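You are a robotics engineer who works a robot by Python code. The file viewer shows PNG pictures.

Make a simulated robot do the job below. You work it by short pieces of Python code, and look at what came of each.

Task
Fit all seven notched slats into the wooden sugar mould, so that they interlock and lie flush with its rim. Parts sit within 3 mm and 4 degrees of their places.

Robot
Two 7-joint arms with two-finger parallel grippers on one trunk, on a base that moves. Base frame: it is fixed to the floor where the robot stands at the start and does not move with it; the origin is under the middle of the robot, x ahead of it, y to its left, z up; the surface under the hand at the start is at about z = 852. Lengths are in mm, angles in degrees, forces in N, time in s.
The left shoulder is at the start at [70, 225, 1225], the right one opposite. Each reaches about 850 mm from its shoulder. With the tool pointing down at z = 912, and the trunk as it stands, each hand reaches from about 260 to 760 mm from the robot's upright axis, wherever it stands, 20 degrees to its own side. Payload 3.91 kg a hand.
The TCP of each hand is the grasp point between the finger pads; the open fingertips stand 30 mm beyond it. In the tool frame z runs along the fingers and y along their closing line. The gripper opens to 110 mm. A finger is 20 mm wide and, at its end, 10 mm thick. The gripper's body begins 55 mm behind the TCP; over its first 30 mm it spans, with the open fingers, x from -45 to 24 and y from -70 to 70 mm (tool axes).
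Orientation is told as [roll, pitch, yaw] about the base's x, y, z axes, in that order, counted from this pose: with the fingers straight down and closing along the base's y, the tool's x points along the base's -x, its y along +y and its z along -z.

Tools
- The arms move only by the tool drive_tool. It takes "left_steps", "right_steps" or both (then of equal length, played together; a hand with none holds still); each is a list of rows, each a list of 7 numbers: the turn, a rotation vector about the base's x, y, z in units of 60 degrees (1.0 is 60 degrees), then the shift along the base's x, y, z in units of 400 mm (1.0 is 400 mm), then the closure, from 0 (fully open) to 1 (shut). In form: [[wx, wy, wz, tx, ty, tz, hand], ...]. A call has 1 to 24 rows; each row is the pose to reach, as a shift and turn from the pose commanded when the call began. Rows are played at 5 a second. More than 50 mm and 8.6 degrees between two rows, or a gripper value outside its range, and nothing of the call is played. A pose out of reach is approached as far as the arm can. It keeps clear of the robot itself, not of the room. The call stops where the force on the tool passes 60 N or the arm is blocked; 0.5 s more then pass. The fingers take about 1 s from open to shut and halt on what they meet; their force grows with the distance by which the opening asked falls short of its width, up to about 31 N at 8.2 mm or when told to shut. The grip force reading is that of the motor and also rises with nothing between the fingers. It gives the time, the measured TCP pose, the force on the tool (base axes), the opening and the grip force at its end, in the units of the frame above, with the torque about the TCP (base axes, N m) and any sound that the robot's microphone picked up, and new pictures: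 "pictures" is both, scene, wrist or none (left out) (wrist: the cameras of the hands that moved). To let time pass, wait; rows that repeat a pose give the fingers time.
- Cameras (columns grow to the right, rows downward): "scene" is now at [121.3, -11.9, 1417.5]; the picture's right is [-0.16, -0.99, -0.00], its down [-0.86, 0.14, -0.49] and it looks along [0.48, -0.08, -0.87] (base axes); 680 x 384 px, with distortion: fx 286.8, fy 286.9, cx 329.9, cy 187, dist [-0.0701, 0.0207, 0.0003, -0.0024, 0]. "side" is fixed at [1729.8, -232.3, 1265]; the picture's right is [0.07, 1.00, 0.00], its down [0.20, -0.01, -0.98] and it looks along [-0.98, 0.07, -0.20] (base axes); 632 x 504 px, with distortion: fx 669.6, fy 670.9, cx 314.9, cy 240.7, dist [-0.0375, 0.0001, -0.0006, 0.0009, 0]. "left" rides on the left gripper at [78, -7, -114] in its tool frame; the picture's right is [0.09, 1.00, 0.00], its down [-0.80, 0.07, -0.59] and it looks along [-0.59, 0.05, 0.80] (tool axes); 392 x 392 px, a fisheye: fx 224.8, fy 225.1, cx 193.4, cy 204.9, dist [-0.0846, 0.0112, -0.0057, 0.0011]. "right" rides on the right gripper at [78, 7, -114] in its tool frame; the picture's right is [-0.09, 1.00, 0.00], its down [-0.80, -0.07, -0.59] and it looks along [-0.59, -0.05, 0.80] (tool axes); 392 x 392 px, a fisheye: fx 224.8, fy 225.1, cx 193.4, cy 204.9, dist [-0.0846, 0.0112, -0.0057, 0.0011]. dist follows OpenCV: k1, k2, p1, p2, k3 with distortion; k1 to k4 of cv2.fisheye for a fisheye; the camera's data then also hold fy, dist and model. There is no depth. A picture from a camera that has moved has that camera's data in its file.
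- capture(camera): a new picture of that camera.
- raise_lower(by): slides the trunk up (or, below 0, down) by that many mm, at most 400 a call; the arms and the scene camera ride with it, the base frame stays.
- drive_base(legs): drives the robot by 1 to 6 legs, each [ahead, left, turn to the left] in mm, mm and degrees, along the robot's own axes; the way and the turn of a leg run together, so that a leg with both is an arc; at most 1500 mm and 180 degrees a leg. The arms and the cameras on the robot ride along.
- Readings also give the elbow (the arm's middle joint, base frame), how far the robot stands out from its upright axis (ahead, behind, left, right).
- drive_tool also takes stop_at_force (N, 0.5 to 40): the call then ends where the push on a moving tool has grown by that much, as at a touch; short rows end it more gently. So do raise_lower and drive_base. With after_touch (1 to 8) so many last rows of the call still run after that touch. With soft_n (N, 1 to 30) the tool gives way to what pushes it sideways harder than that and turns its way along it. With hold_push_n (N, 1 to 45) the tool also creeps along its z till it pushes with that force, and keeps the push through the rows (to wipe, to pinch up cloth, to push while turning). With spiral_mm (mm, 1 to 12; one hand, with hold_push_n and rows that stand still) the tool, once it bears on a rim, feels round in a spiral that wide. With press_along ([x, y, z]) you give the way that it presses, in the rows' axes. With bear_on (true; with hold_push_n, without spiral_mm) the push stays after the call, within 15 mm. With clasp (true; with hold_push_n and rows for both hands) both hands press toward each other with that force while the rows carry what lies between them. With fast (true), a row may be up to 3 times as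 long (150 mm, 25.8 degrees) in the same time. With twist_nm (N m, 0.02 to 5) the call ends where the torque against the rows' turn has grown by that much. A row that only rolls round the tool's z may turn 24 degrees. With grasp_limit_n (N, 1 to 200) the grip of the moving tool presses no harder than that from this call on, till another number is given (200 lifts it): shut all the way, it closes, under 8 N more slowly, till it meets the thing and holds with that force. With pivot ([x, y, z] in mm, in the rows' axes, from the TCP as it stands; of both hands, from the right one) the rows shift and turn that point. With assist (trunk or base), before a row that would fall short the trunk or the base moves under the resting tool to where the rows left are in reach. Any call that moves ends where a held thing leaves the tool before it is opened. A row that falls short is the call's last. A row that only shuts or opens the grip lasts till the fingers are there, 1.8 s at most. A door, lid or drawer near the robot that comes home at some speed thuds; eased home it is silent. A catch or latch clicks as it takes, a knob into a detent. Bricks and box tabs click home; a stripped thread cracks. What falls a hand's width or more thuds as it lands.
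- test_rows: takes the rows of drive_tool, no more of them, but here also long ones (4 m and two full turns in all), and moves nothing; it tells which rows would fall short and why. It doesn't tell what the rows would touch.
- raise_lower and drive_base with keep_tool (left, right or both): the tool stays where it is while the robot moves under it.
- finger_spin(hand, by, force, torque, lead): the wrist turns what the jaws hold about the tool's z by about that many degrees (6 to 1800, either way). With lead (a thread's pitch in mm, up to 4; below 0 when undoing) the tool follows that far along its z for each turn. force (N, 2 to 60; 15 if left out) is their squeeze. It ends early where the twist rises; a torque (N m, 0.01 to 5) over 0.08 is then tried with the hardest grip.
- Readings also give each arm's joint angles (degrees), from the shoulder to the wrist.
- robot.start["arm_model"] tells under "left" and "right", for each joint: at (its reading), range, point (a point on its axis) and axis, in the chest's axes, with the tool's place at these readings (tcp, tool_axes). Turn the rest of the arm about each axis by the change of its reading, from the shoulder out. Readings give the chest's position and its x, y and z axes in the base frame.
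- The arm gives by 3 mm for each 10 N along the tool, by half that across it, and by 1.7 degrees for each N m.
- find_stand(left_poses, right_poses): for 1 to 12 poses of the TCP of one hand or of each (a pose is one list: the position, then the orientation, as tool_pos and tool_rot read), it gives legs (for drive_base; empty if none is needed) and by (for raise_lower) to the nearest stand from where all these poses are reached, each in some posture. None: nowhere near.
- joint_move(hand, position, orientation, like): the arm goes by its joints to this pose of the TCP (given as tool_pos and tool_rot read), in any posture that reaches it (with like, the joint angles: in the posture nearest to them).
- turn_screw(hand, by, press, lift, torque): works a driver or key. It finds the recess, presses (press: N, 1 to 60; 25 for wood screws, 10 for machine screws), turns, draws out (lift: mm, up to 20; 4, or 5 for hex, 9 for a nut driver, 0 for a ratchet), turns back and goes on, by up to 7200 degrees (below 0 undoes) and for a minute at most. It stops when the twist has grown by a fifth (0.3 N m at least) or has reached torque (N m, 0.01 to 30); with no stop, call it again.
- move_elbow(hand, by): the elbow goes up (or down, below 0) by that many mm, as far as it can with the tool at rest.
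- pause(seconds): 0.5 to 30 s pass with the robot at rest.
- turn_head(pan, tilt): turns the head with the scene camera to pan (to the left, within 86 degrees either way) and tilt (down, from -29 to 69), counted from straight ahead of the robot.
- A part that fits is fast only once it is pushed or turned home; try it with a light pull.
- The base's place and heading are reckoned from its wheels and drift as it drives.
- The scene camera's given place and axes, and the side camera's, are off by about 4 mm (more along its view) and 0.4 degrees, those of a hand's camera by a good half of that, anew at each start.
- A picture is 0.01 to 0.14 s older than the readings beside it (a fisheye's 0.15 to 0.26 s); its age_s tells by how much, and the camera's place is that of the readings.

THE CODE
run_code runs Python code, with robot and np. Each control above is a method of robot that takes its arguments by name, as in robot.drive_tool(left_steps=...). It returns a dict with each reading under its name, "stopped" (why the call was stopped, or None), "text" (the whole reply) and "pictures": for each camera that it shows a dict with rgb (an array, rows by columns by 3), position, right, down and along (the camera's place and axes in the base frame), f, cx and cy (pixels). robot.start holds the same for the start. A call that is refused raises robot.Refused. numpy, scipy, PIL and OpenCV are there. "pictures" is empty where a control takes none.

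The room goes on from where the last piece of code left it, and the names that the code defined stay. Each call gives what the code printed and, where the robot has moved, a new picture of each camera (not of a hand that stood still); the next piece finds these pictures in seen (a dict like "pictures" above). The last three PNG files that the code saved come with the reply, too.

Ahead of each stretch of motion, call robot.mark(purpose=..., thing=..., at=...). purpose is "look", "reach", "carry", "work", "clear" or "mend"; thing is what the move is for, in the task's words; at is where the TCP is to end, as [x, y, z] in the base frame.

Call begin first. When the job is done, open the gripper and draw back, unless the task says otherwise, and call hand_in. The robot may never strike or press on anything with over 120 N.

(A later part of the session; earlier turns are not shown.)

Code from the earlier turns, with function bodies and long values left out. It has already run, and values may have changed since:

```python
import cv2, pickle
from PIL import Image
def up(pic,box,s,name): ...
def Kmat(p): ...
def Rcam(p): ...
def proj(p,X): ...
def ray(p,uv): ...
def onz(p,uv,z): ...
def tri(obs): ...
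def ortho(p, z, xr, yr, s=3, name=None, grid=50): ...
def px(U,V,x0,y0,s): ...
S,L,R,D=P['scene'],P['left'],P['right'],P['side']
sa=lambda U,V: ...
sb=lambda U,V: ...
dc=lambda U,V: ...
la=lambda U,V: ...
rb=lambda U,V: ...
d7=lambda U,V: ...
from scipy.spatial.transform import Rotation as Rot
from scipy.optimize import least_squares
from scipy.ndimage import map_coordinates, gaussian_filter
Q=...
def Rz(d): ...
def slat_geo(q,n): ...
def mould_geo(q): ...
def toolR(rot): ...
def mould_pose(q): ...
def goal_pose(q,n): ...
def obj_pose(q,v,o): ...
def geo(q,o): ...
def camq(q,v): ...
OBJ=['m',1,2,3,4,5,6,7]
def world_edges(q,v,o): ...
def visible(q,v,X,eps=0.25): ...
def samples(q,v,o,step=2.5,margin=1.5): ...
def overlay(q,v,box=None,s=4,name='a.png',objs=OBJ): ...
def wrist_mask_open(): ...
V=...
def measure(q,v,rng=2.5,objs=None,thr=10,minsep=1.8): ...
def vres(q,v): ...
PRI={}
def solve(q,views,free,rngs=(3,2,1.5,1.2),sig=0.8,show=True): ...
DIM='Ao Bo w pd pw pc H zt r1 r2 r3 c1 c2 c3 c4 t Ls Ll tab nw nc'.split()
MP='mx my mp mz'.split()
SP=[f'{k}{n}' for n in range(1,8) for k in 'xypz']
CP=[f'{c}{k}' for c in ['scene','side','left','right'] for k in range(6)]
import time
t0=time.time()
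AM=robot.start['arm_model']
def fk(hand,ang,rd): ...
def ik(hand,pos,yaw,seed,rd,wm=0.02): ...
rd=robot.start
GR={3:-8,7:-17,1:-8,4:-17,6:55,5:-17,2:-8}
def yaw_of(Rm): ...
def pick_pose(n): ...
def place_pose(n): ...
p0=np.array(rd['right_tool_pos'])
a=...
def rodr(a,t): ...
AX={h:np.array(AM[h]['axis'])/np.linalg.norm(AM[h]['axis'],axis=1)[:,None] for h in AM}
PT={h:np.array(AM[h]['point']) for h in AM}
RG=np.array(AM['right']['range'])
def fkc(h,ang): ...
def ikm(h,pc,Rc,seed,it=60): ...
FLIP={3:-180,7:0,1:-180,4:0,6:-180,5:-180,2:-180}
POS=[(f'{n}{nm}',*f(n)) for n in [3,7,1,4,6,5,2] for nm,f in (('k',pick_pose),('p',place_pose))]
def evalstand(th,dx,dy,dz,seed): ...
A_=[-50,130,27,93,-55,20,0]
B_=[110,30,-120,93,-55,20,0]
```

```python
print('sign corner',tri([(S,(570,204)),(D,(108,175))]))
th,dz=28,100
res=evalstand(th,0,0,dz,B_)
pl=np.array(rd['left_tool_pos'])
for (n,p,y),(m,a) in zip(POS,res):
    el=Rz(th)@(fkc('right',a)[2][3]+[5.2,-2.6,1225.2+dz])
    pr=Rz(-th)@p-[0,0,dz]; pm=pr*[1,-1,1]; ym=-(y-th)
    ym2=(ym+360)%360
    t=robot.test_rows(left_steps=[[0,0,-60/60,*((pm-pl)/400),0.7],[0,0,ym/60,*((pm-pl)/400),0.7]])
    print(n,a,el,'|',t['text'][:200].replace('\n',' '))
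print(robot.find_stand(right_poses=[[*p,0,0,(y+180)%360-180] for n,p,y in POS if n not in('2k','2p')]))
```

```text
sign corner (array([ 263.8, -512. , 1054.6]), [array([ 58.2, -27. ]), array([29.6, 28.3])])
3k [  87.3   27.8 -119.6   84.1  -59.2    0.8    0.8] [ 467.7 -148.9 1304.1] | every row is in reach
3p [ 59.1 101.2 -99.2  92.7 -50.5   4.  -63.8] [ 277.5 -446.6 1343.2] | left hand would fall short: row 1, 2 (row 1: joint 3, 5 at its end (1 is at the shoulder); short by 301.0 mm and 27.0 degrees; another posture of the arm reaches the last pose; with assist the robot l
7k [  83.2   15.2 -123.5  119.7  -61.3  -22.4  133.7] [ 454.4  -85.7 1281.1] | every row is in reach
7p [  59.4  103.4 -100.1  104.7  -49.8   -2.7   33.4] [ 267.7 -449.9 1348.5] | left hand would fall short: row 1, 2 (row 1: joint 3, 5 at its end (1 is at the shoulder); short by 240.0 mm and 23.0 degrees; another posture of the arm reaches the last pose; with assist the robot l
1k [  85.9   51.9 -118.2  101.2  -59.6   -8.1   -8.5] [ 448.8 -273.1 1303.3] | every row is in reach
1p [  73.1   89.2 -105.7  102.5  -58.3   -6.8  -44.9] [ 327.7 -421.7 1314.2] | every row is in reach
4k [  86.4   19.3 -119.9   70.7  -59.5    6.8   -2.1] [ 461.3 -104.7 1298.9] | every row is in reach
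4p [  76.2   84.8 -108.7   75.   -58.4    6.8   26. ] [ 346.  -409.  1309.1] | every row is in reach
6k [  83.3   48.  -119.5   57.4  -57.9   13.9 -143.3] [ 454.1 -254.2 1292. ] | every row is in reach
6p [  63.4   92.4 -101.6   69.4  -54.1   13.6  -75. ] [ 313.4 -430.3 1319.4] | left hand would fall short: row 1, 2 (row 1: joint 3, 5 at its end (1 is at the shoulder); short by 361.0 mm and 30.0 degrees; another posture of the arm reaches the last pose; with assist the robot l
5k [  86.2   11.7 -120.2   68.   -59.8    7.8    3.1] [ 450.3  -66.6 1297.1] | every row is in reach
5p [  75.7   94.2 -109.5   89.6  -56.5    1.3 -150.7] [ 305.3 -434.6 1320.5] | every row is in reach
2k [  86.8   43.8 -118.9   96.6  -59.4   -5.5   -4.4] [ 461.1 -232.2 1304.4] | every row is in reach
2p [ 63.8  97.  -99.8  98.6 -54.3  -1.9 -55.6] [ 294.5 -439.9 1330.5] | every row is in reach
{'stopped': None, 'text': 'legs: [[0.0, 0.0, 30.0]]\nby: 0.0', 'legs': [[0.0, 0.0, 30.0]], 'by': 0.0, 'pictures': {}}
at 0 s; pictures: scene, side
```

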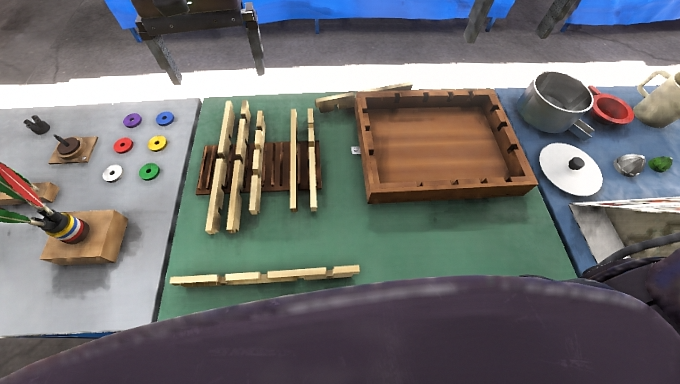

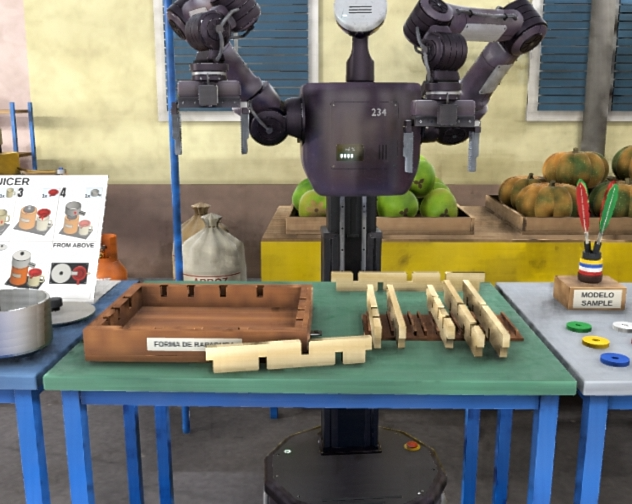

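```python
for th,dz in ((30,0),(30,60),(30,100),(28,130)):
  for seq in ([0,1,2,3,4,5],[6,7,8,9],[10,11,12,13]):
    rows=[]
    for i in seq:
        n,p,y=POS[i]
        for h in (80,0,80):
            pm=(Rz(-th)@p-[0,0,dz-h])*[1,-1,1]
            rows.append([0,0,(360-(y-th))/60,*((pm-pl)/400),0.7])
    try: print(th,dz,seq,robot.test_rows(left_steps=rows)['text'][:300].replace('\n',' '))
    except robot.Refused as e: print('ref',e)
```

```text
30 0 [0, 1, 2, 3, 4, 5] left hand would fall short: row 1, 4, 5, 6, 7, 8, 9, 10, 11, 12, 13, 16, 17, 18 (row 1: joint 5, 7 at its end (1 is at the shoulder); short by 192.0 mm and 197.0 degrees; another posture of the arm reaches the last pose; with assist the robot looks for a place from which the rows are in reach)
30 0 [6, 7, 8, 9] left hand would fall short: row 1, 4, 5, 6, 7, 10, 11, 12 (row 1: joint 5, 7 at its end (1 is at the shoulder); short by 191.0 mm and 196.0 degrees; another posture of the arm reaches the last pose; with assist the robot looks for a place from which the rows are in reach)
30 0 [10, 11, 12, 13] left hand would fall short: row 1, 4, 5, 6, 7, 10, 11, 12 (row 1: joint 5, 7 at its end (1 is at the shoulder); short by 182.0 mm and 197.0 degrees; another posture of the arm reaches the last pose; with assist the robot looks for a place from which the rows are in reach)
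30 60 [0, 1, 2, 3, 4, 5] left hand would fall short: row 1, 7, 8, 9, 10 (row 1: joint 5, 7 at its end (1 is at the shoulder); short by 244.0 mm and 197.0 degrees; another posture of the arm reaches the last pose; with assist the robot looks for a place from which the rows are in reach)
30 60 [6, 7, 8, 9] left hand would fall short: row 1 (row 1: joint 5, 7 at its end (1 is at the shoulder); short by 243.0 mm and 197.0 degrees; another posture of the arm reaches the last pose; with assist the robot looks for a place from which the rows are in reach)
30 60 [10, 11, 12, 13] left hand would fall short: row 1 (row 1: joint 5, 7 at its end (1 is at the shoulder); short by 236.0 mm and 197.0 degrees; another posture of the arm reaches the last pose; with assist the robot looks for a place from which the rows are in reach)
30 100 [0, 1, 2, 3, 4, 5] left hand would fall short: row 1 (row 1: joint 5, 7 at its end (1 is at the shoulder); short by 280.0 mm and 197.0 degrees; another posture of the arm reaches the last pose; with assist the robot looks for a place from which the rows are in reach)
30 100 [6, 7, 8, 9] left hand would fall short: row 1 (row 1: joint 5, 7 at its end (1 is at the shoulder); short by 278.0 mm and 197.0 degrees; another posture of the arm reaches the last pose; with assist the robot looks for a place from which the rows are in reach)
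30 100 [10, 11, 12, 13] left hand would fall short: row 1 (row 1: joint 5, 7 at its end (1 is at the shoulder); short by 273.0 mm and 197.0 degrees; another posture of the arm reaches the last pose; with assist the robot looks for a place from which the rows are in reach)
28 130 [0, 1, 2, 3, 4, 5] left hand would fall short: row 1 (row 1: joint 5, 7 at its end (1 is at the shoulder); short by 303.0 mm and 195.0 degrees; another posture of the arm reaches the last pose; with assist the robot looks for a place from which the rows are in reach)
28 130 [6, 7, 8, 9] left hand would fall short: row 1 (row 1: joint 5, 7 at its end (1 is at the shoulder); short by 303.0 mm and 195.0 degrees; another posture of the arm reaches the last pose; with assist the robot looks for a place from which the rows are in reach)
28 130 [10, 11, 12, 13] left hand would fall short: row 1 (row 1: joint 5, 7 at its end (1 is at the shoulder); short by 300.0 mm and 195.0 degrees; another posture of the arm reaches the last pose; with assist the robot looks for a place from which the rows are in reach)
at 0 s; pictures: scene, side
```

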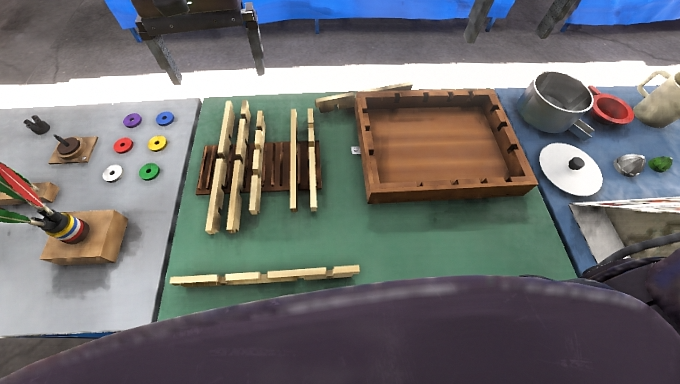

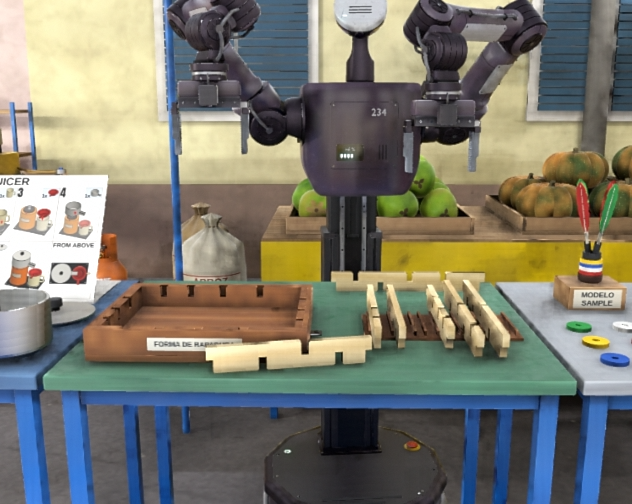

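```python
GR.update({3:0,1:0,2:-4})
def show(r,keys=('stopped','time','right_tool_pos','right_tool_rot','right_force','right_wrist_torque','right_width','right_finger_force','right_joint angles','chest position')):
    print({k:r.get(k) for k in keys})
    ex=[l for l in r['text'].split('\n') if not l.startswith(('time','left_','right_','trunk travel','robot x','stands out','chest','head pan'))]
    if ex: print('  ',ex)
p,y=pick_pose(3); tgt=p+[0,0,140]
robot.mark(purpose='reach',thing='first slat (short, all notches up)',at=[float(v) for v in p])
r=robot.raise_lower(by=100); show(r)
r=robot.drive_base(legs=[[0,0,30]]); print(r['text'])
if r['stopped'] is None:
    C=np.array(r['chest axes']).T
    a,e,m=ikm('right',C.T@(tgt-r['chest position']),C.T@toolR([0,0,y]),[100,28,-120,84,-60,10,0]); print(a,e,m)
    r=robot.joint_move(hand='right',position=[float(v) for v in tgt],orientation=[0,0,float(y)],like=[float(v) for v in a]); print(r['text'])
```

```text
{'stopped': None, 'time': 1.8, 'right_tool_pos': [471.0, -334.4, 1302.1], 'right_tool_rot': [0.1, 0.1, 0.1], 'right_force': [0.3, -0.3, 0.0], 'right_wrist_torque': [0.03, 0.0, 0.03], 'right_width': 110.1, 'right_finger_force': 0.0, 'right_joint angles': [-19.4, 145.0, 27.0, 93.6, -81.0, 50.2, 121.1], 'chest position': [5.6, -0.5, 1323.5]}
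time: 3.9
left_tool_pos: [378.6, 318.8, 1269.6]
left_tool_rot: [0.0, 0.1, 29.4]
left_force: [-0.9, 0.1, 0.0]
left_wrist_torque: [-0.03, 0.0, 0.0]
left_width: 110.1
left_finger_force: 0.0
left_joint angles: [135.6, 19.8, -114.8, 90.4, -83.9, 42.1, 153.3]
left_elbow: [92.5, 405.7, 1526.2]
right_tool_pos: [575.5, -60.6, 1303.5]
right_tool_rot: [0.1, 0.1, 29.3]
right_force: [0.5, -0.9, -0.5]
right_wrist_torque: [0.02, 0.01, 0.06]
right_width: 110.1
right_finger_force: 0.1
right_joint angles: [-19.3, 145.0, 27.0, 93.6, -81.1, 50.2, 121.0]
right_elbow: [339.3, -258.5, 1557.4]
trunk travel left (down, up): [-820.0, 120.0]
robot x, y, heading: [1.3, 1.2, 29.5]
stands out: [538.0, 265.0, 382.0, 471.0]
chest position: [5.2, 1.2, 1325.0]
chest axes: [[0.8719, 0.4896, -0.0038], [-0.4896, 0.8719, 0.0017], [0.0042, 0.0004, 1.0]]
head pan, tilt: [-9.2, 60.6]
[ 111.7   32.  -125.9   97.5  -64.    15.     8.2] 3.113442275577916e-13 19.97139275332843
time: 9.5
left_tool_pos: [378.0, 320.1, 1269.7]
left_tool_rot: [0.0, 0.1, 29.4]
left_force: [0.1, -0.7, -0.7]
left_wrist_torque: [0.0, -0.03, 0.02]
left_width: 110.1
left_finger_force: 0.0
left_joint angles: [135.6, 19.9, -114.8, 90.6, -83.8, 42.0, 153.5]
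left_elbow: [90.0, 407.1, 1527.8]
right_tool_pos: [519.2, 90.9, 1033.2]
right_tool_rot: [-0.1, -0.1, 174.4]
right_force: [0.0, 0.1, -1.3]
right_wrist_torque: [0.02, 0.05, 0.0]
right_width: 110.1
right_finger_force: 0.1
right_joint angles: [110.2, 33.7, -122.9, 98.6, -66.3, 13.2, 7.8]
right_elbow: [459.2, -171.6, 1405.4]
trunk travel left (down, up): [-820.0, 120.0]
robot x, y, heading: [1.3, 1.2, 29.5]
stands out: [583.0, 265.0, 384.0, 457.0]
chest position: [6.1, 2.6, 1324.7]
chest axes: [[0.8719, 0.4897, -0.0044], [-0.4897, 0.8719, 0.0005], [0.0041, 0.0017, 1.0]]
head pan, tilt: [-9.2, 60.6]
at 9 s; pictures: scene, right, left, side
```

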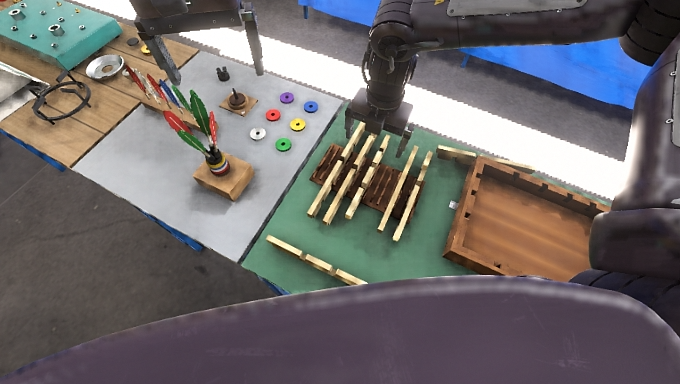

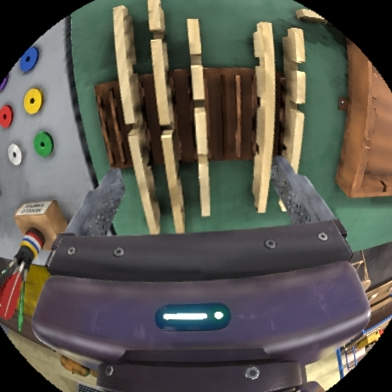

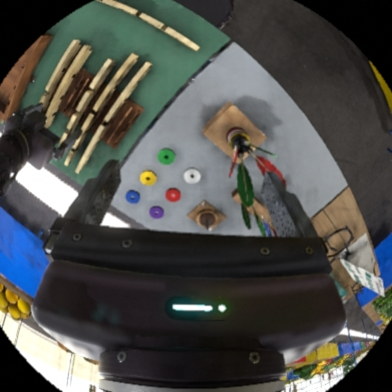

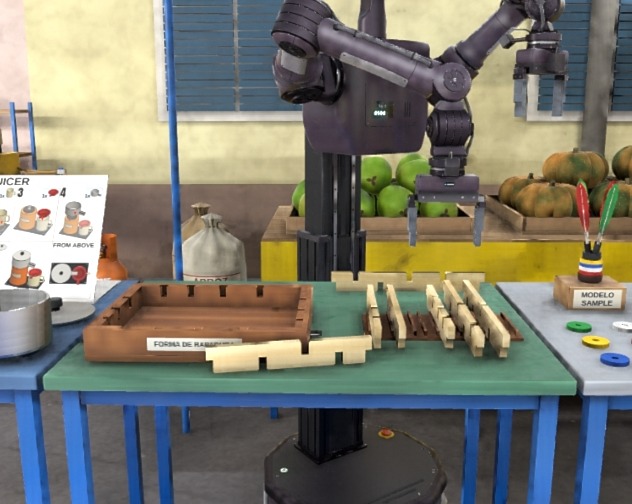

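```python
def camq(q,v):
    p=v['pic']; c=v['cam']; Rc=Rcam(p)
    d=np.array([q[f'{c}{k}']+q.get(f"v{v['id']}_{k}",0) for k in range(6)])
    R2=Rot.from_rotvec(np.radians(d[3:])).as_matrix().T@Rc; pos=p['position']+Rc.T@d[:3]
    if v['id']<4 or c=='side':
        Ro=Rz(q['op']); pos=Ro@pos+[q['ox'],q['oy'],0]; R2=R2@Ro.T
    o=dict(p); o['position']=pos; o['right'],o['down'],o['along']=R2
    return o
Q.update(ox=0.,oy=0.,op=0.); PRI.update(ox=(0,2),oy=(0,2),op=(0,.7))
STATE={}
def addview(cam,pic,r=None,mask=None,objs=None):
    v=dict(id=len(V),cam=cam,pic=pic,state=dict(STATE),mask=mask,objs=objs)
    if r is not None: v['pos']=r['right_tool_pos']; v['rot']=r['right_tool_rot']
    V.append(v); return v
def VP(v,a=0.5,b=0.08):
    ks=[f"v{v['id']}_{k}" for k in range(6)]
    for i,k in enumerate(ks): PRI[k]=(0,a if i<3 else b)
    return ks
def polymask(shape,polys,base=None):
    m=np.ones(shape,np.uint8) if base is None else base.copy()
    for p in polys: cv2.fillPoly(m,[np.array(p,np.int32)],0)
    return m
v4=addview('right',seen['right'],r,wrist_mask_open())
v5=addview('scene',seen['scene'],r,polymask((384,680),[[(340,0),(340,125),(365,160),(385,135),(392,162),(410,160),(420,0)],[(600,190),(585,265),(400,272),(250,290),(250,384),(680,384),(680,190)]]))
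v6=addview('left',seen['left'],r,polymask((392,392),[[(0,110),(45,100),(65,140),(20,200),(0,200)]],wrist_mask_open()))
solve(Q,V,['ox','oy','op']+MP+SP+CP,rngs=(5,4,3,2),show=False)
solve(Q,V,['ox','oy','op']+MP+DIM+SP+CP+sum([VP(v) for v in V if v['cam']!='side'],[]),rngs=(2,1.5,1.2))
overlay(Q,v4,(60,0,392,250),4,'a.png');overlay(Q,v5,(250,100,620,300),4,'b.png');
print(seen['right']['position'],seen['right']['along'])
up(seen['side'],(390,150,510,260),8,'c.png')
```

```text
ox=-1.71(0.86) oy=2.02(1.03) op=-0.54(0.07) mx=507.34(0.95) my=-341.55(1.04) mp=-6.27(0.11) mz=898.70(1.63) Ao=147.18(0.38) Bo=186.22(0.46) w=21.88(0.14) pd=12.79(0.32) pw=12.52(0.55) pc=1.42(0.34) H=43.05(0.19) zt=844.12(1.70) r1=-44.98(0.31) r2=24.04(0.29) r3=80.25(0.37) c1=79.44(0.38) c2=3.43(0.30) c3=-62.60(0.43) c4=-119.55(0.45) t=12.36(0.08) Ls=135.49(0.40) Ll=174.52(0.51) tab=10.98(0.36) nw=13.12(0.27) nc=0.89(0.16) x1=506.12(0.72) y1=-34.08(0.65) p1=-6.29(0.12) z1=893.16(1.63) x2=510.77(0.80) y2=7.14(0.64) p2=-6.29(0.12) z2=893.58(1.64) x3=519.85(0.73) y3=89.92(0.67) p3=-6.24(0.12) z3=893.32(1.64) x4=524.14(0.76) y4=131.21(0.71) p4=173.76(0.11) z4=893.28(1.64) x5=528.54(0.78) y5=172.40(0.75) p5=-6.20(0.11) z5=893.49(1.64) x6=683.64(0.97) y6=-200.94(0.92) p6=95.43(0.17) z6=887.22(1.62) x7=253.50(0.85) y7=87.88(0.81) p7=84.48(0.12) z7=887.93(1.68) scene0=-1.85(1.05) scene1=-5.87(1.24) scene2=-1.14(1.70) scene3=-0.37(0.09) scene4=0.17(0.08) scene5=-0.29(0.10) side0=1.47(1.98) side1=0.03(1.70) side2=12.40(3.07) side3=-0.02(0.05) side4=-0.04(0.09) side5=0.08(0.04) left0=0.83(1.03) left1=0.73(1.12) left2=-3.03(1.45) left3=-0.10(0.10) left4=0.11(0.09) left5=0.08(0.09) right0=2.96(0.72) right1=-0.79(1.02) right2=6.71(1.35) right3=-0.30(0.10) right4=-0.08(0.09) right5=-0.08(0.09) v0_0=-0.25(0.47) v0_1=-0.21(0.47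) v0_2=-0.27(0.44) v0_3=0.01(0.06) v0_4=0.01(0.06) v0_5=0.06(0.07) v2_0=-0.14(0.46) v2_1=-0.04(0.47) v2_2=-0.22(0.46) v2_3=0.00(0.07) v2_4=-0.06(0.07) v2_5=0.04(0.07) v3_0=0.00(0.49) v3_1=0.57(0.47) v3_2=-0.73(0.45) v3_3=-0.08(0.07) v3_4=0.07(0.07) v3_5=-0.06(0.07) v4_0=0.25(0.49) v4_1=-0.64(0.47) v4_2=0.88(0.45) v4_3=0.02(0.08) v4_4=-0.09(0.07) v4_5=0.04(0.07) v5_0=0.20(0.47) v5_1=0.05(0.48) v5_2=0.26(0.44) v5_3=-0.03(0.06) v5_4=0.00(0.06) v5_5=-0.08(0.07) v6_0=0.22(0.47) v6_1=0.10(0.47) v6_2=0.15(0.46) v6_3=-0.02(0.07) v6_4=0.08(0.07) v6_5=-0.02(0.07)
[(0, 'scene', 1570, 0.12), (1, 'side', 1302, 0.13), (2, 'left', 1109, 0.13), (3, 'right', 1085, 0.12), (4, 'right', 373, 0.3), (5, 'scene', 985, 0.1), (6, 'left', 639, 0.17)]
[ 596.1   77.5 1146.9] [-0.6  0.1 -0.8]
at 9 s; pictures: a.png, b.png, c.png
```

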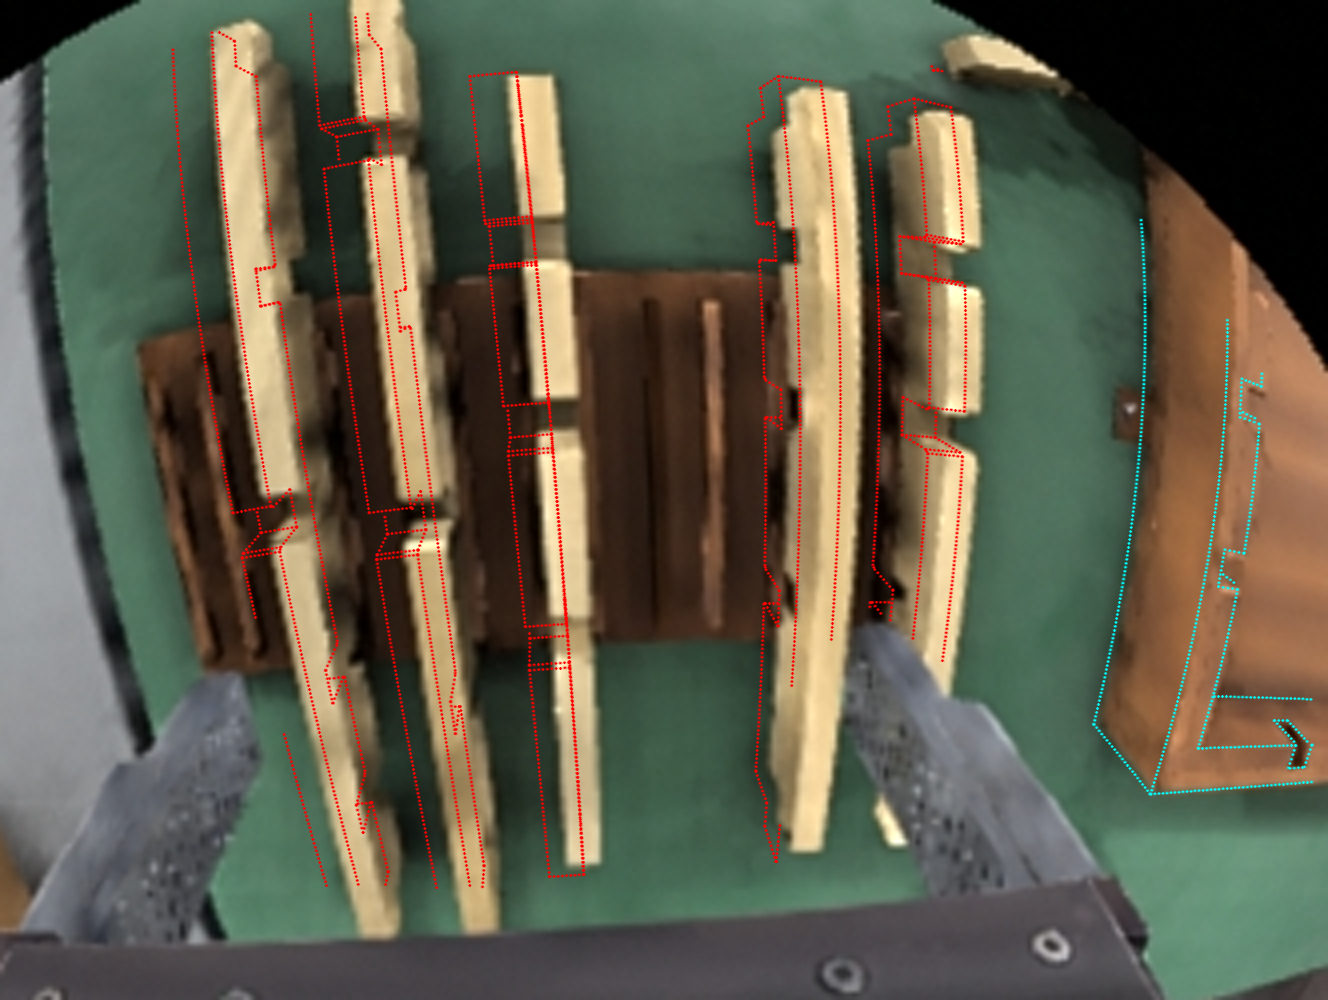

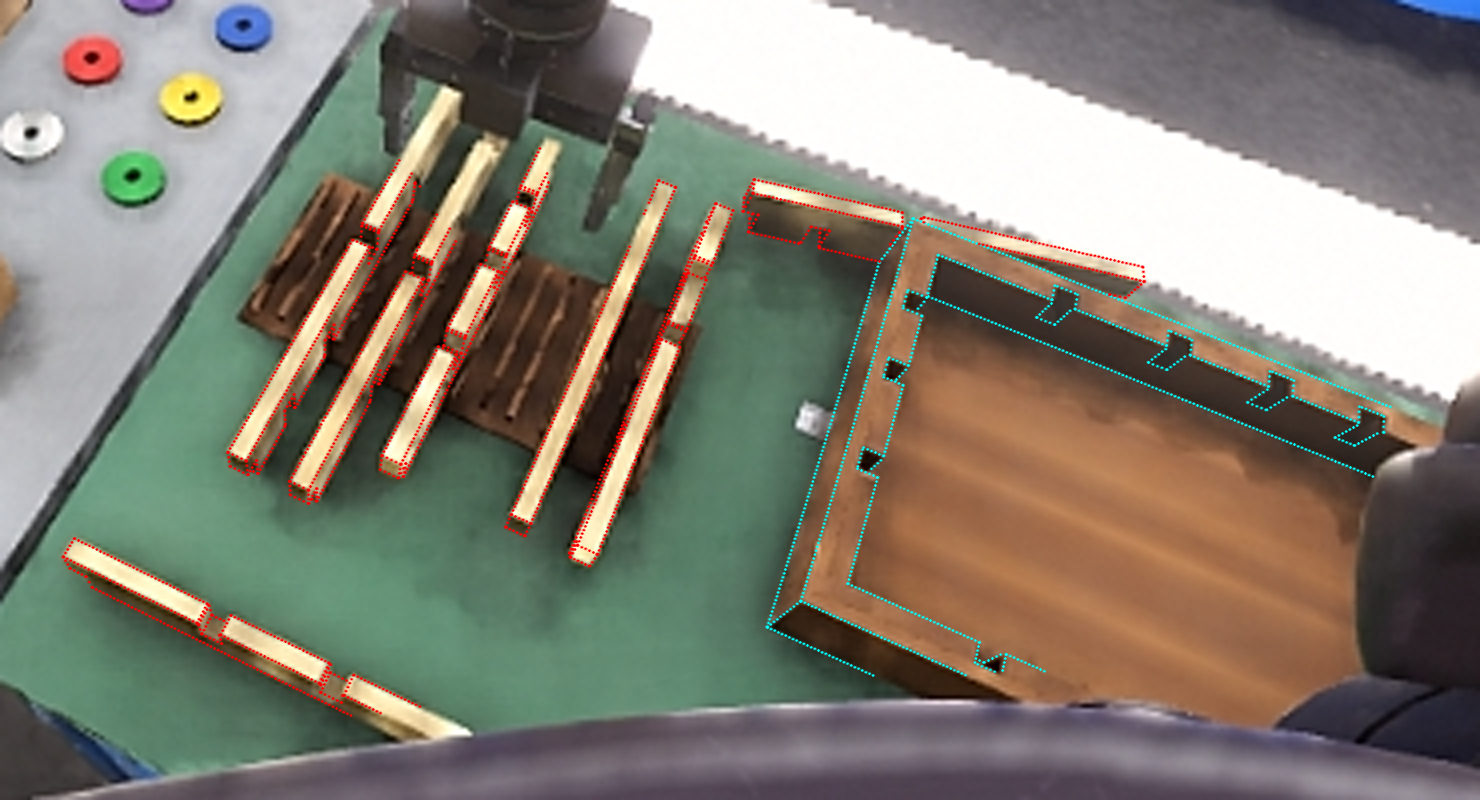

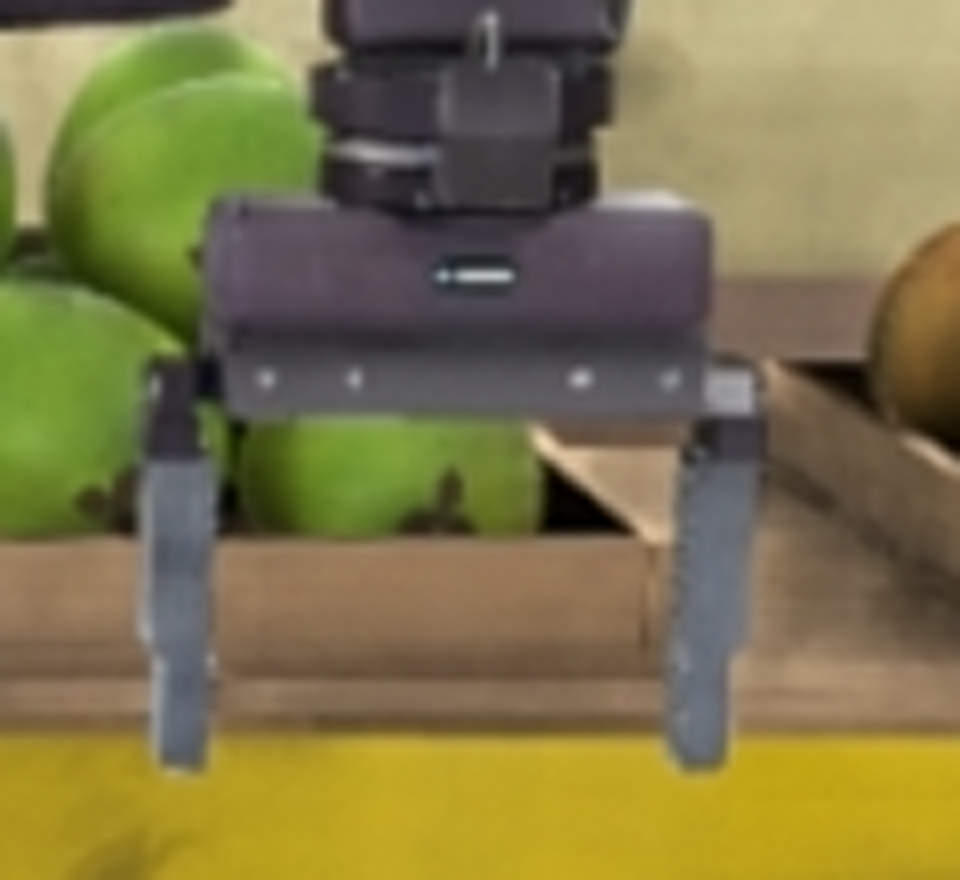

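```python
solve(Q,[v for v in V if v is not v4],['ox','oy','op']+MP+DIM+SP+CP+sum([VP(v) for v in V if v['cam']!='side' and v is not v4],[]),rngs=(2,1.5,1.2))
def objpt(q,v,o,x):
    Ro,To=obj_pose(q,v,o); return To+Ro@np.array(x,float)
def initview(q,v,pairs):
    ks=[f"v{v['id']}_{k}" for k in range(6)]
    X=np.array([a for a,b in pairs]); U=np.array([b for a,b in pairs])
    def f(x):
        q2=dict(q); q2.update(zip(ks,x)); return np.r_[(proj(camq(q2,v),X)-U).ravel(),x[:3]/10,x[3:]/1]
    s=least_squares(f,np.zeros(6)); q.update(zip(ks,s.x)); print('init',s.x,np.abs(s.fun[:-6]).max())
w4=lambda U,V_:px(U,V_,60,0,4)
Ls=Q['Ls']
initview(Q,v4,[(objpt(Q,v4,3,[Ls,0,0]),w4(530,75)),(objpt(Q,v4,3,[-Ls,0,0]),w4(584,863)),(objpt(Q,v4,2,[Ls,0,0]),w4(827,89)),(objpt(Q,v4,2,[-Ls,0,0]),w4(807,851)),(objpt(Q,v4,5,[Q['Ll'],0,0]),w4(231,26))])
solve(Q,[v4],VP(v4,10,1),rngs=(3,2,1.5,1.2))
print(camq(Q,v4)['position']-v4['pic']['position'], np.degrees(Rot.from_matrix(Rcam(camq(Q,v4)).T@Rcam(v4['pic'])).as_rotvec()).round(2).tolist())
overlay(Q,v4,(60,0,392,250),4,'a.png');
```

```text
ox=-0.87(0.96) oy=0.06(1.20) op=-0.73(0.09) mx=505.72(1.80) my=-349.90(1.93) mp=-6.45(0.12) mz=895.63(1.87) Ao=148.63(0.46) Bo=188.22(0.58) w=22.10(0.15) pd=12.94(0.33) pw=12.67(0.55) pc=1.43(0.34) H=43.45(0.20) zt=840.64(1.96) r1=-45.48(0.33) r2=24.19(0.31) r3=81.03(0.42) c1=80.22(0.41) c2=3.43(0.31) c3=-63.17(0.46) c4=-120.45(0.50) t=12.51(0.08) Ls=136.72(0.46) Ll=176.07(0.59) tab=11.01(0.36) nw=13.22(0.29) nc=0.96(0.18) x1=505.55(1.62) y1=-39.43(1.45) p1=-6.51(0.13) z1=890.10(1.89) x2=510.19(1.63) y2=2.22(1.42) p2=-6.50(0.13) z2=890.32(1.90) x3=519.63(1.60) y3=85.61(1.39) p3=-6.45(0.13) z3=890.10(1.90) x4=524.24(1.61) y4=127.25(1.39) p4=173.53(0.12) z4=889.96(1.90) x5=528.90(1.61) y5=168.73(1.40) p5=-6.44(0.12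) z5=890.13(1.90) x6=684.12(1.88) y6=-208.50(1.78) p6=95.25(0.17) z6=883.99(1.87) x7=251.08(1.55) y7=84.42(1.41) p7=84.27(0.13) z7=884.57(1.95) scene0=-0.83(1.36) scene1=-2.88(1.46) scene2=-4.81(2.05) scene3=-0.38(0.09) scene4=0.29(0.09) scene5=-0.22(0.10) side0=-1.08(2.13) side1=1.67(1.92) side2=2.26(4.00) side3=-0.02(0.05) side4=-0.05(0.09) side5=0.11(0.04) left0=0.85(1.26) left1=-0.54(1.24) left2=-4.34(1.83) left3=-0.05(0.11) left4=0.00(0.09) left5=0.10(0.09) right0=-0.84(1.28) right1=-0.00(1.24) right2=3.80(1.84) right3=-0.21(0.11) right4=-0.07(0.10) right5=-0.19(0.10) v0_0=-0.21(0.47) v0_1=-0.14(0.47) v0_2=-0.15(0.44) v0_3=0.00(0.06) v0_4=-0.01(0.06) v0_5=-0.01(0.07) v2_0=-0.08(0.47) v2_1=-0.11(0.47) v2_2=-0.15(0.46) v2_3=0.00(0.07) v2_4=-0.02(0.07) v2_5=0.01(0.07) v3_0=-0.07(0.49) v3_1=-0.00(0.49) v3_2=0.08(0.50) v3_3=-0.05(0.07) v3_4=-0.01(0.07) v3_5=-0.04(0.07) v5_0=0.19(0.47) v5_1=0.06(0.48) v5_2=0.12(0.45) v5_3=-0.03(0.06) v5_4=0.03(0.06) v5_5=-0.01(0.07) v6_0=0.15(0.47) v6_1=0.06(0.47) v6_2=0.06(0.46) v6_3=-0.02(0.07) v6_4=0.02(0.07) v6_5=0.01(0.07)
[(0, 'scene', 1574, 0.12), (1, 'side', 1309, 0.14), (2, 'left', 1112, 0.14), (3, 'right', 1085, 0.12), (5, 'scene', 986, 0.09), (6, 'left', 640, 0.16)]
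init [-0.2  0.6 -0.7 -0.1  0.  -0.2] 0.3390787706126446
v4_0=-0.03(0.34) v4_1=1.61(0.46) v4_2=0.38(0.29) v4_3=0.10(0.10) v4_4=0.11(0.06) v4_5=-0.26(0.04)
[(4, 'right', 1178, 0.15)]
[-3.5  1.6 -2.4] [0.25, 0.07, 0.39]
at 9 s; pictures: a.png
```

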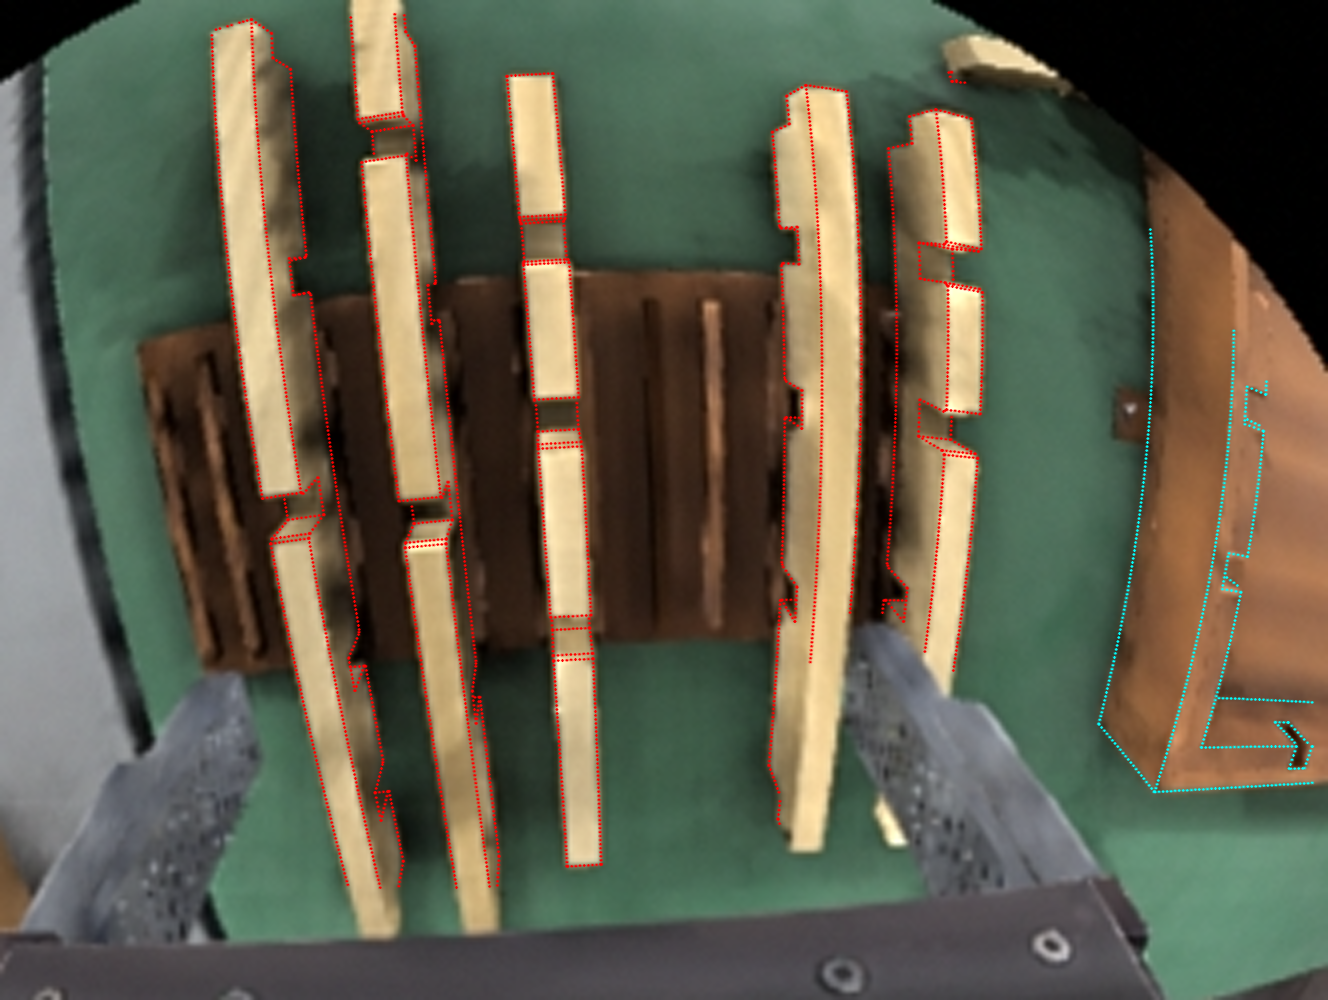

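```python
def allsolve(extra=[],rngs=(1.5,1.2),views=None,quiet=True):
    vs=views or V
    solve(Q,vs,['ox','oy','op']+MP+DIM+SP+CP+extra+sum([VP(v) for v in vs if v['cam']!='side'],[]),rngs=rngs,show=False)
    print(' '.join(f'{k}={Q[k]:.2f}' for k in MP+DIM+SP+[f'right{k}' for k in range(6)]+extra))
    print([(v['id'],len(vres(Q,v)),round(float(np.median(np.abs(vres(Q,v)))),2)) for v in vs])
allsolve()
def curpose(r):
    rot=np.array(r['right_tool_rot'],float); rot[2]=rot[2]%360
    return np.array(r['right_tool_pos'],float),rot
def clo(w): return float(np.clip(1-w/110,0,1))
def mkrows(r,wps,vmax=42,wmax=8.0,acc=14,blend=25,n=None):
    # wps: (pos, [roll,pitch,yaw] or yaw, closure); corners are rounded, speed eased in and out
    p0,r0=curpose(r)
    W=[np.r_[p0,r0,CL[0]]]+[np.r_[p,([0,0,y] if np.isscalar(y) else y),c] for p,y,c in wps]; W=np.array(W)
    met=lambda d:np.maximum(np.linalg.norm(d[:,:3],axis=1),np.linalg.norm(d[:,3:6],axis=1)*vmax/wmax)
    s=np.r_[0,np.cumsum(np.maximum(met(np.diff(W,axis=0)),1e-3))]
    ss=np.linspace(0,s[-1],int(s[-1]*2)+20); X=np.stack([np.interp(ss,s,W[:,k]) for k in range(7)],1)
    k=int(blend/(ss[1]-ss[0]))
    if len(W)>2 and 0<k<len(X):
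        Xp=np.r_[2*X[0]-X[k:0:-1],X,2*X[-1]-X[-2:-k-2:-1]]
        X=np.stack([np.convolve(Xp[:,j],np.ones(2*k+1)/(2*k+1),'valid') for j in range(7)],1)
    s=np.r_[0,np.cumsum(np.maximum(met(np.diff(X,axis=0)),1e-9))]
    for N in ([n] if n else range(1,80)):
        v=np.minimum(vmax,acc*np.minimum(np.arange(1,N+1),np.arange(N,0,-1)-0.3))
        if v.sum()>=s[-1]: break
    sk=np.cumsum(v)/v.sum()*s[-1]; Y=np.stack([np.interp(sk,s,X[:,j]) for j in range(7)],1)
    rows=[]; Rs=Rot.from_euler('xyz',r0,degrees=True)
    for y in Y:
        rv=np.degrees((Rot.from_euler('xyz',y[3:6],degrees=True)*Rs.inv()).as_rotvec())
        rows.append([*map(float,rv/60),*map(float,(y[:3]-p0)/400),float(np.clip(y[6],0,1))])
    return rows,Y
CL=[0.]
def go(wps,pre=[],post=[],test=False,kw={},**k):
    global r
    rows,Y=mkrows(r,wps,**k); rows=pre+rows+[rows[-1][:6]+[c] for c in post]
    if test:
        t=robot.test_rows(right_steps=rows)['text']
        if 'every row' not in t: print(t); raise RuntimeError('reach')
    r=robot.drive_tool(right_steps=rows,**kw); CL[0]=rows[-1][6]; print(len(rows),'rows; aim',np.round(Y[-1,:6],2).tolist()); show(r); return r
def mark(pu,th,at): robot.mark(purpose=pu,thing=th,at=[round(float(v),1) for v in at])
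NAME={3:'first slat (short, all notches up)',7:'second slat (long, near row)',1:'third slat (short, left column)',4:'fourth slat (long, far row)',6:'fifth slat (short, right column)',5:'sixth slat (long, middle row)',2:'seventh slat (short, all notches down)'}
p,y=pick_pose(3); print(p,y)
mark('reach',NAME[3],p)
go([(p+[0,0,75],y,clo(28)),(p+[0,0,42],y,clo(28))],vmax=16,acc=8,blend=10,test=True)
```

```text
mx=505.42 my=-350.53 mp=-6.54 mz=895.05 Ao=148.75 Bo=188.39 w=22.12 pd=12.93 pw=12.68 pc=1.43 H=43.48 zt=840.05 r1=-45.51 r2=24.22 r3=81.29 c1=80.35 c2=3.58 c3=-63.15 c4=-120.49 t=12.44 Ls=136.73 Ll=176.16 tab=11.00 nw=13.25 nc=0.94 x1=505.72 y1=-39.73 p1=-6.59 z1=889.25 x2=510.33 y2=1.93 p2=-6.58 z2=889.55 x3=520.16 y3=85.35 p3=-6.57 z3=889.26 x4=525.01 y4=127.01 p4=173.42 z4=889.08 x5=529.61 y5=168.61 p5=-6.54 z5=889.18 x6=684.24 y6=-209.37 p6=95.13 z6=883.31 x7=251.35 y7=84.62 p7=84.17 z7=883.75 right0=-0.73 right1=0.45 right2=4.20 right3=-0.17 right4=-0.05 right5=-0.28
[(0, 1570, 0.12), (1, 1304, 0.14), (2, 1109, 0.14), (3, 1084, 0.12), (4, 1192, 0.14), (5, 983, 0.09), (6, 640, 0.17)]
[520.2  85.3 892.3] 173.42911576385973
8 rows; aim [520.16, 85.35, 934.26, 0.0, 0.0, 173.43]
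{'stopped': None, 'time': 11.6, 'right_tool_pos': [519.8, 87.2, 934.0], 'right_tool_rot': [0.0, -0.2, 173.7], 'right_force': [0.6, 0.0, -0.3], 'right_wrist_torque': [0.0, -0.03, -0.03], 'right_width': 27.9, 'right_finger_force': 0.1, 'right_joint angles': [99.0, 30.9, -127.4, 92.3, -56.8, 6.3, 6.5], 'chest position': [5.6, 1.5, 1324.1]}
   ["right joints allow a turn about the tool's z of: [180.0, -190.0]"]
at 12 s; pictures: scene, right, side
```

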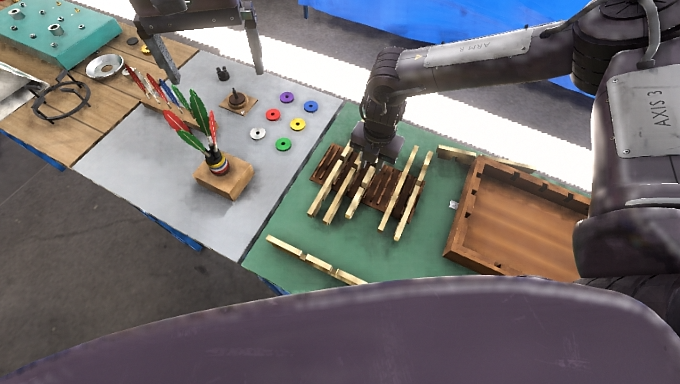

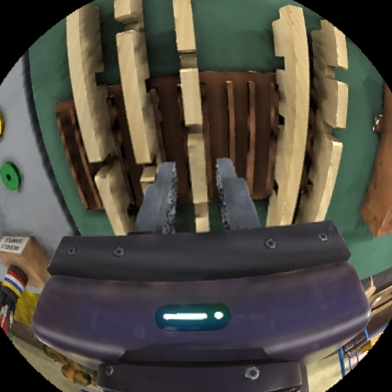

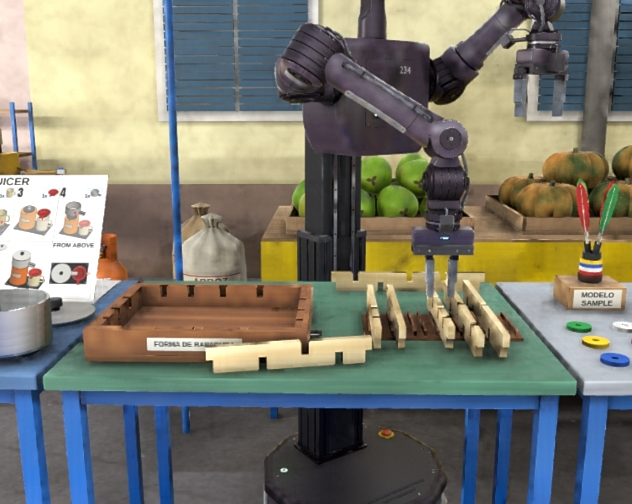

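```python
def wmask(pic,r,grow=3):
    m=np.zeros((392,392),np.uint8); cv2.circle(m,(194,203),218,1,-1)
    cv2.fillPoly(m,[np.array([(0,392),(0,300),(40,262),(58,232),(200,228),(335,216),(360,262),(392,300),(392,392)])],0)
    Rt=toolR(r['right_tool_rot']); T=np.array(r['right_tool_pos']); w=r['right_width']/2
    cam=camq(Q,dict(id=999,cam='right',pic=pic)); f=np.zeros_like(m)
    for s in (1,-1):
        for (z0,z1,th) in ((-60,8,14),(8,30,10)):
            pts=np.array([(x,s*y,z) for x in(-11,11) for y in(w,w+th) for z in(z0,(z0+z1)/2,z1)])
            cv2.fillConvexPoly(f,cv2.convexHull(proj(cam,pts@Rt.T+T).round().astype(np.int32)),1)
    m[cv2.dilate(f,np.ones((2*grow+1,)*2,np.uint8))>0]=0
    return m
CMD=[np.array([519.5,92.18,1033.28])+np.array([520.16,85.35,934.26])-[519.2,90.9,1033.2],np.array([0.1,0.1,173.32])]
v7=addview('right',seen['right'],r,wmask(seen['right'],r))
solve(Q,[v7],VP(v7,3,.5),rngs=(6,4,3,2,1.5))
print(camq(Q,v7)['position']-v7['pic']['position'])
allsolve()
print([[round(Q[f"v{v['id']}_{k}"],2) for k in range(6)] for v in (V[3],v4,v7)])
im=overlay(Q,v7,(40,0,392,250),4,None)
mm=cv2.resize(v7['mask'][0:250,40:392],None,fx=4,fy=4,interpolation=cv2.INTER_NEAREST); im[mm==0]=(im[mm==0]*0.7).astype(np.uint8); Image.fromarray(im).save('a.png')
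```

```text
v7_0=0.52(0.16) v7_1=-0.85(0.20) v7_2=-1.09(0.12) v7_3=0.09(0.07) v7_4=0.07(0.04) v7_5=0.21(0.03)
[(7, 'right', 1263, 0.19)]
[-1.5  0.5 -2.7]
mx=505.19 my=-350.42 mp=-6.51 mz=894.95 Ao=148.81 Bo=188.48 w=22.11 pd=12.93 pw=12.71 pc=1.46 H=43.58 zt=839.88 r1=-45.61 r2=24.24 r3=81.36 c1=80.34 c2=3.61 c3=-63.19 c4=-120.59 t=12.31 Ls=136.82 Ll=176.28 tab=11.00 nw=13.43 nc=0.97 x1=505.28 y1=-39.43 p1=-6.55 z1=889.20 x2=509.94 y2=2.25 p2=-6.56 z2=889.34 x3=519.74 y3=85.67 p3=-6.55 z3=889.26 x4=524.63 y4=127.42 p4=173.46 z4=888.94 x5=529.10 y5=169.04 p5=-6.51 z5=889.14 x6=684.01 y6=-209.08 p6=95.15 z6=883.21 x7=250.76 y7=84.91 p7=84.20 z7=883.63 right0=-0.70 right1=0.26 right2=3.86 right3=-0.16 right4=-0.02 right5=-0.24
[(0, 1566, 0.11), (1, 1302, 0.13), (2, 1107, 0.15), (3, 1083, 0.12), (4, 1192, 0.13), (5, 975, 0.09), (6, 642, 0.19), (7, 1221, 0.15)]
[[np.float64(-0.11), np.float64(-0.07), np.float64(0.21), np.float64(-0.05), np.float64(-0.06), np.float64(-0.03)], [np.float64(-0.29), np.float64(0.45), np.float64(0.39), np.float64(-0.04), np.float64(0.03), np.float64(-0.13)], [np.float64(0.33), np.float64(-0.36), np.float64(-0.51), np.float64(0.06), np.float64(0.03), np.float64(0.11)]]
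at 12 s; pictures: a.png
```

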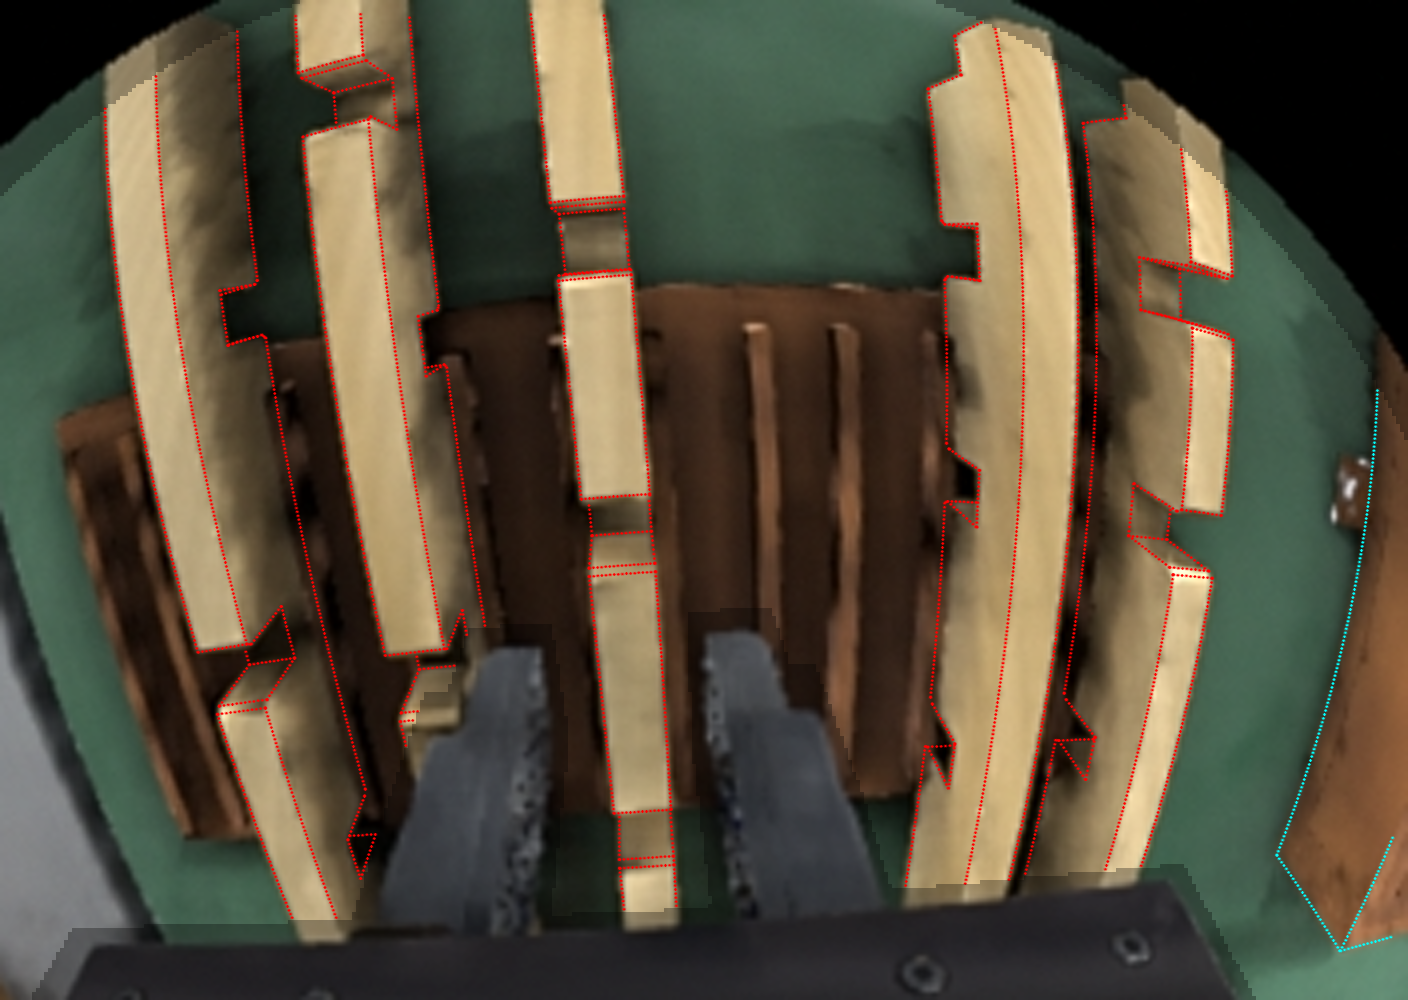

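```python
def drawfing(v,w,box,s,name):
    im=overlay(Q,v,box,s,None,objs=[])
    Rt=toolR(v['rot']);T=np.array(v['pos'])
    for cam,col in ((camq(Q,dict(id=999,cam='right',pic=v['pic'])),(255,0,0)),(v['pic'],(0,255,255))):
        for sg in (1,-1):
            pts=np.array([(10,sg*w/2,-20),(10,sg*w/2,5),(10,sg*w/2,30),(10,sg*(w/2+10),30)])
            uv=(proj(cam,pts@Rt.T+T)-box[:2]+.5)*s-.5
            cv2.polylines(im,[uv.round().astype(np.int32)],False,col,1)
    Image.fromarray(im).save(name)
drawfing(v4,110.1,(70,140,330,240),6,'a.png');drawfing(v7,27.9,(130,140,270,240),10,'b.png')
for v in (v4,v7): print(toolR(v['rot']).T@(v['pic']['position']-v['pos']))
```

```text
[  77.6    5.6 -113.8]
[  77.4    6.8 -114.6]
at 12 s; pictures: a.png, b.png
```

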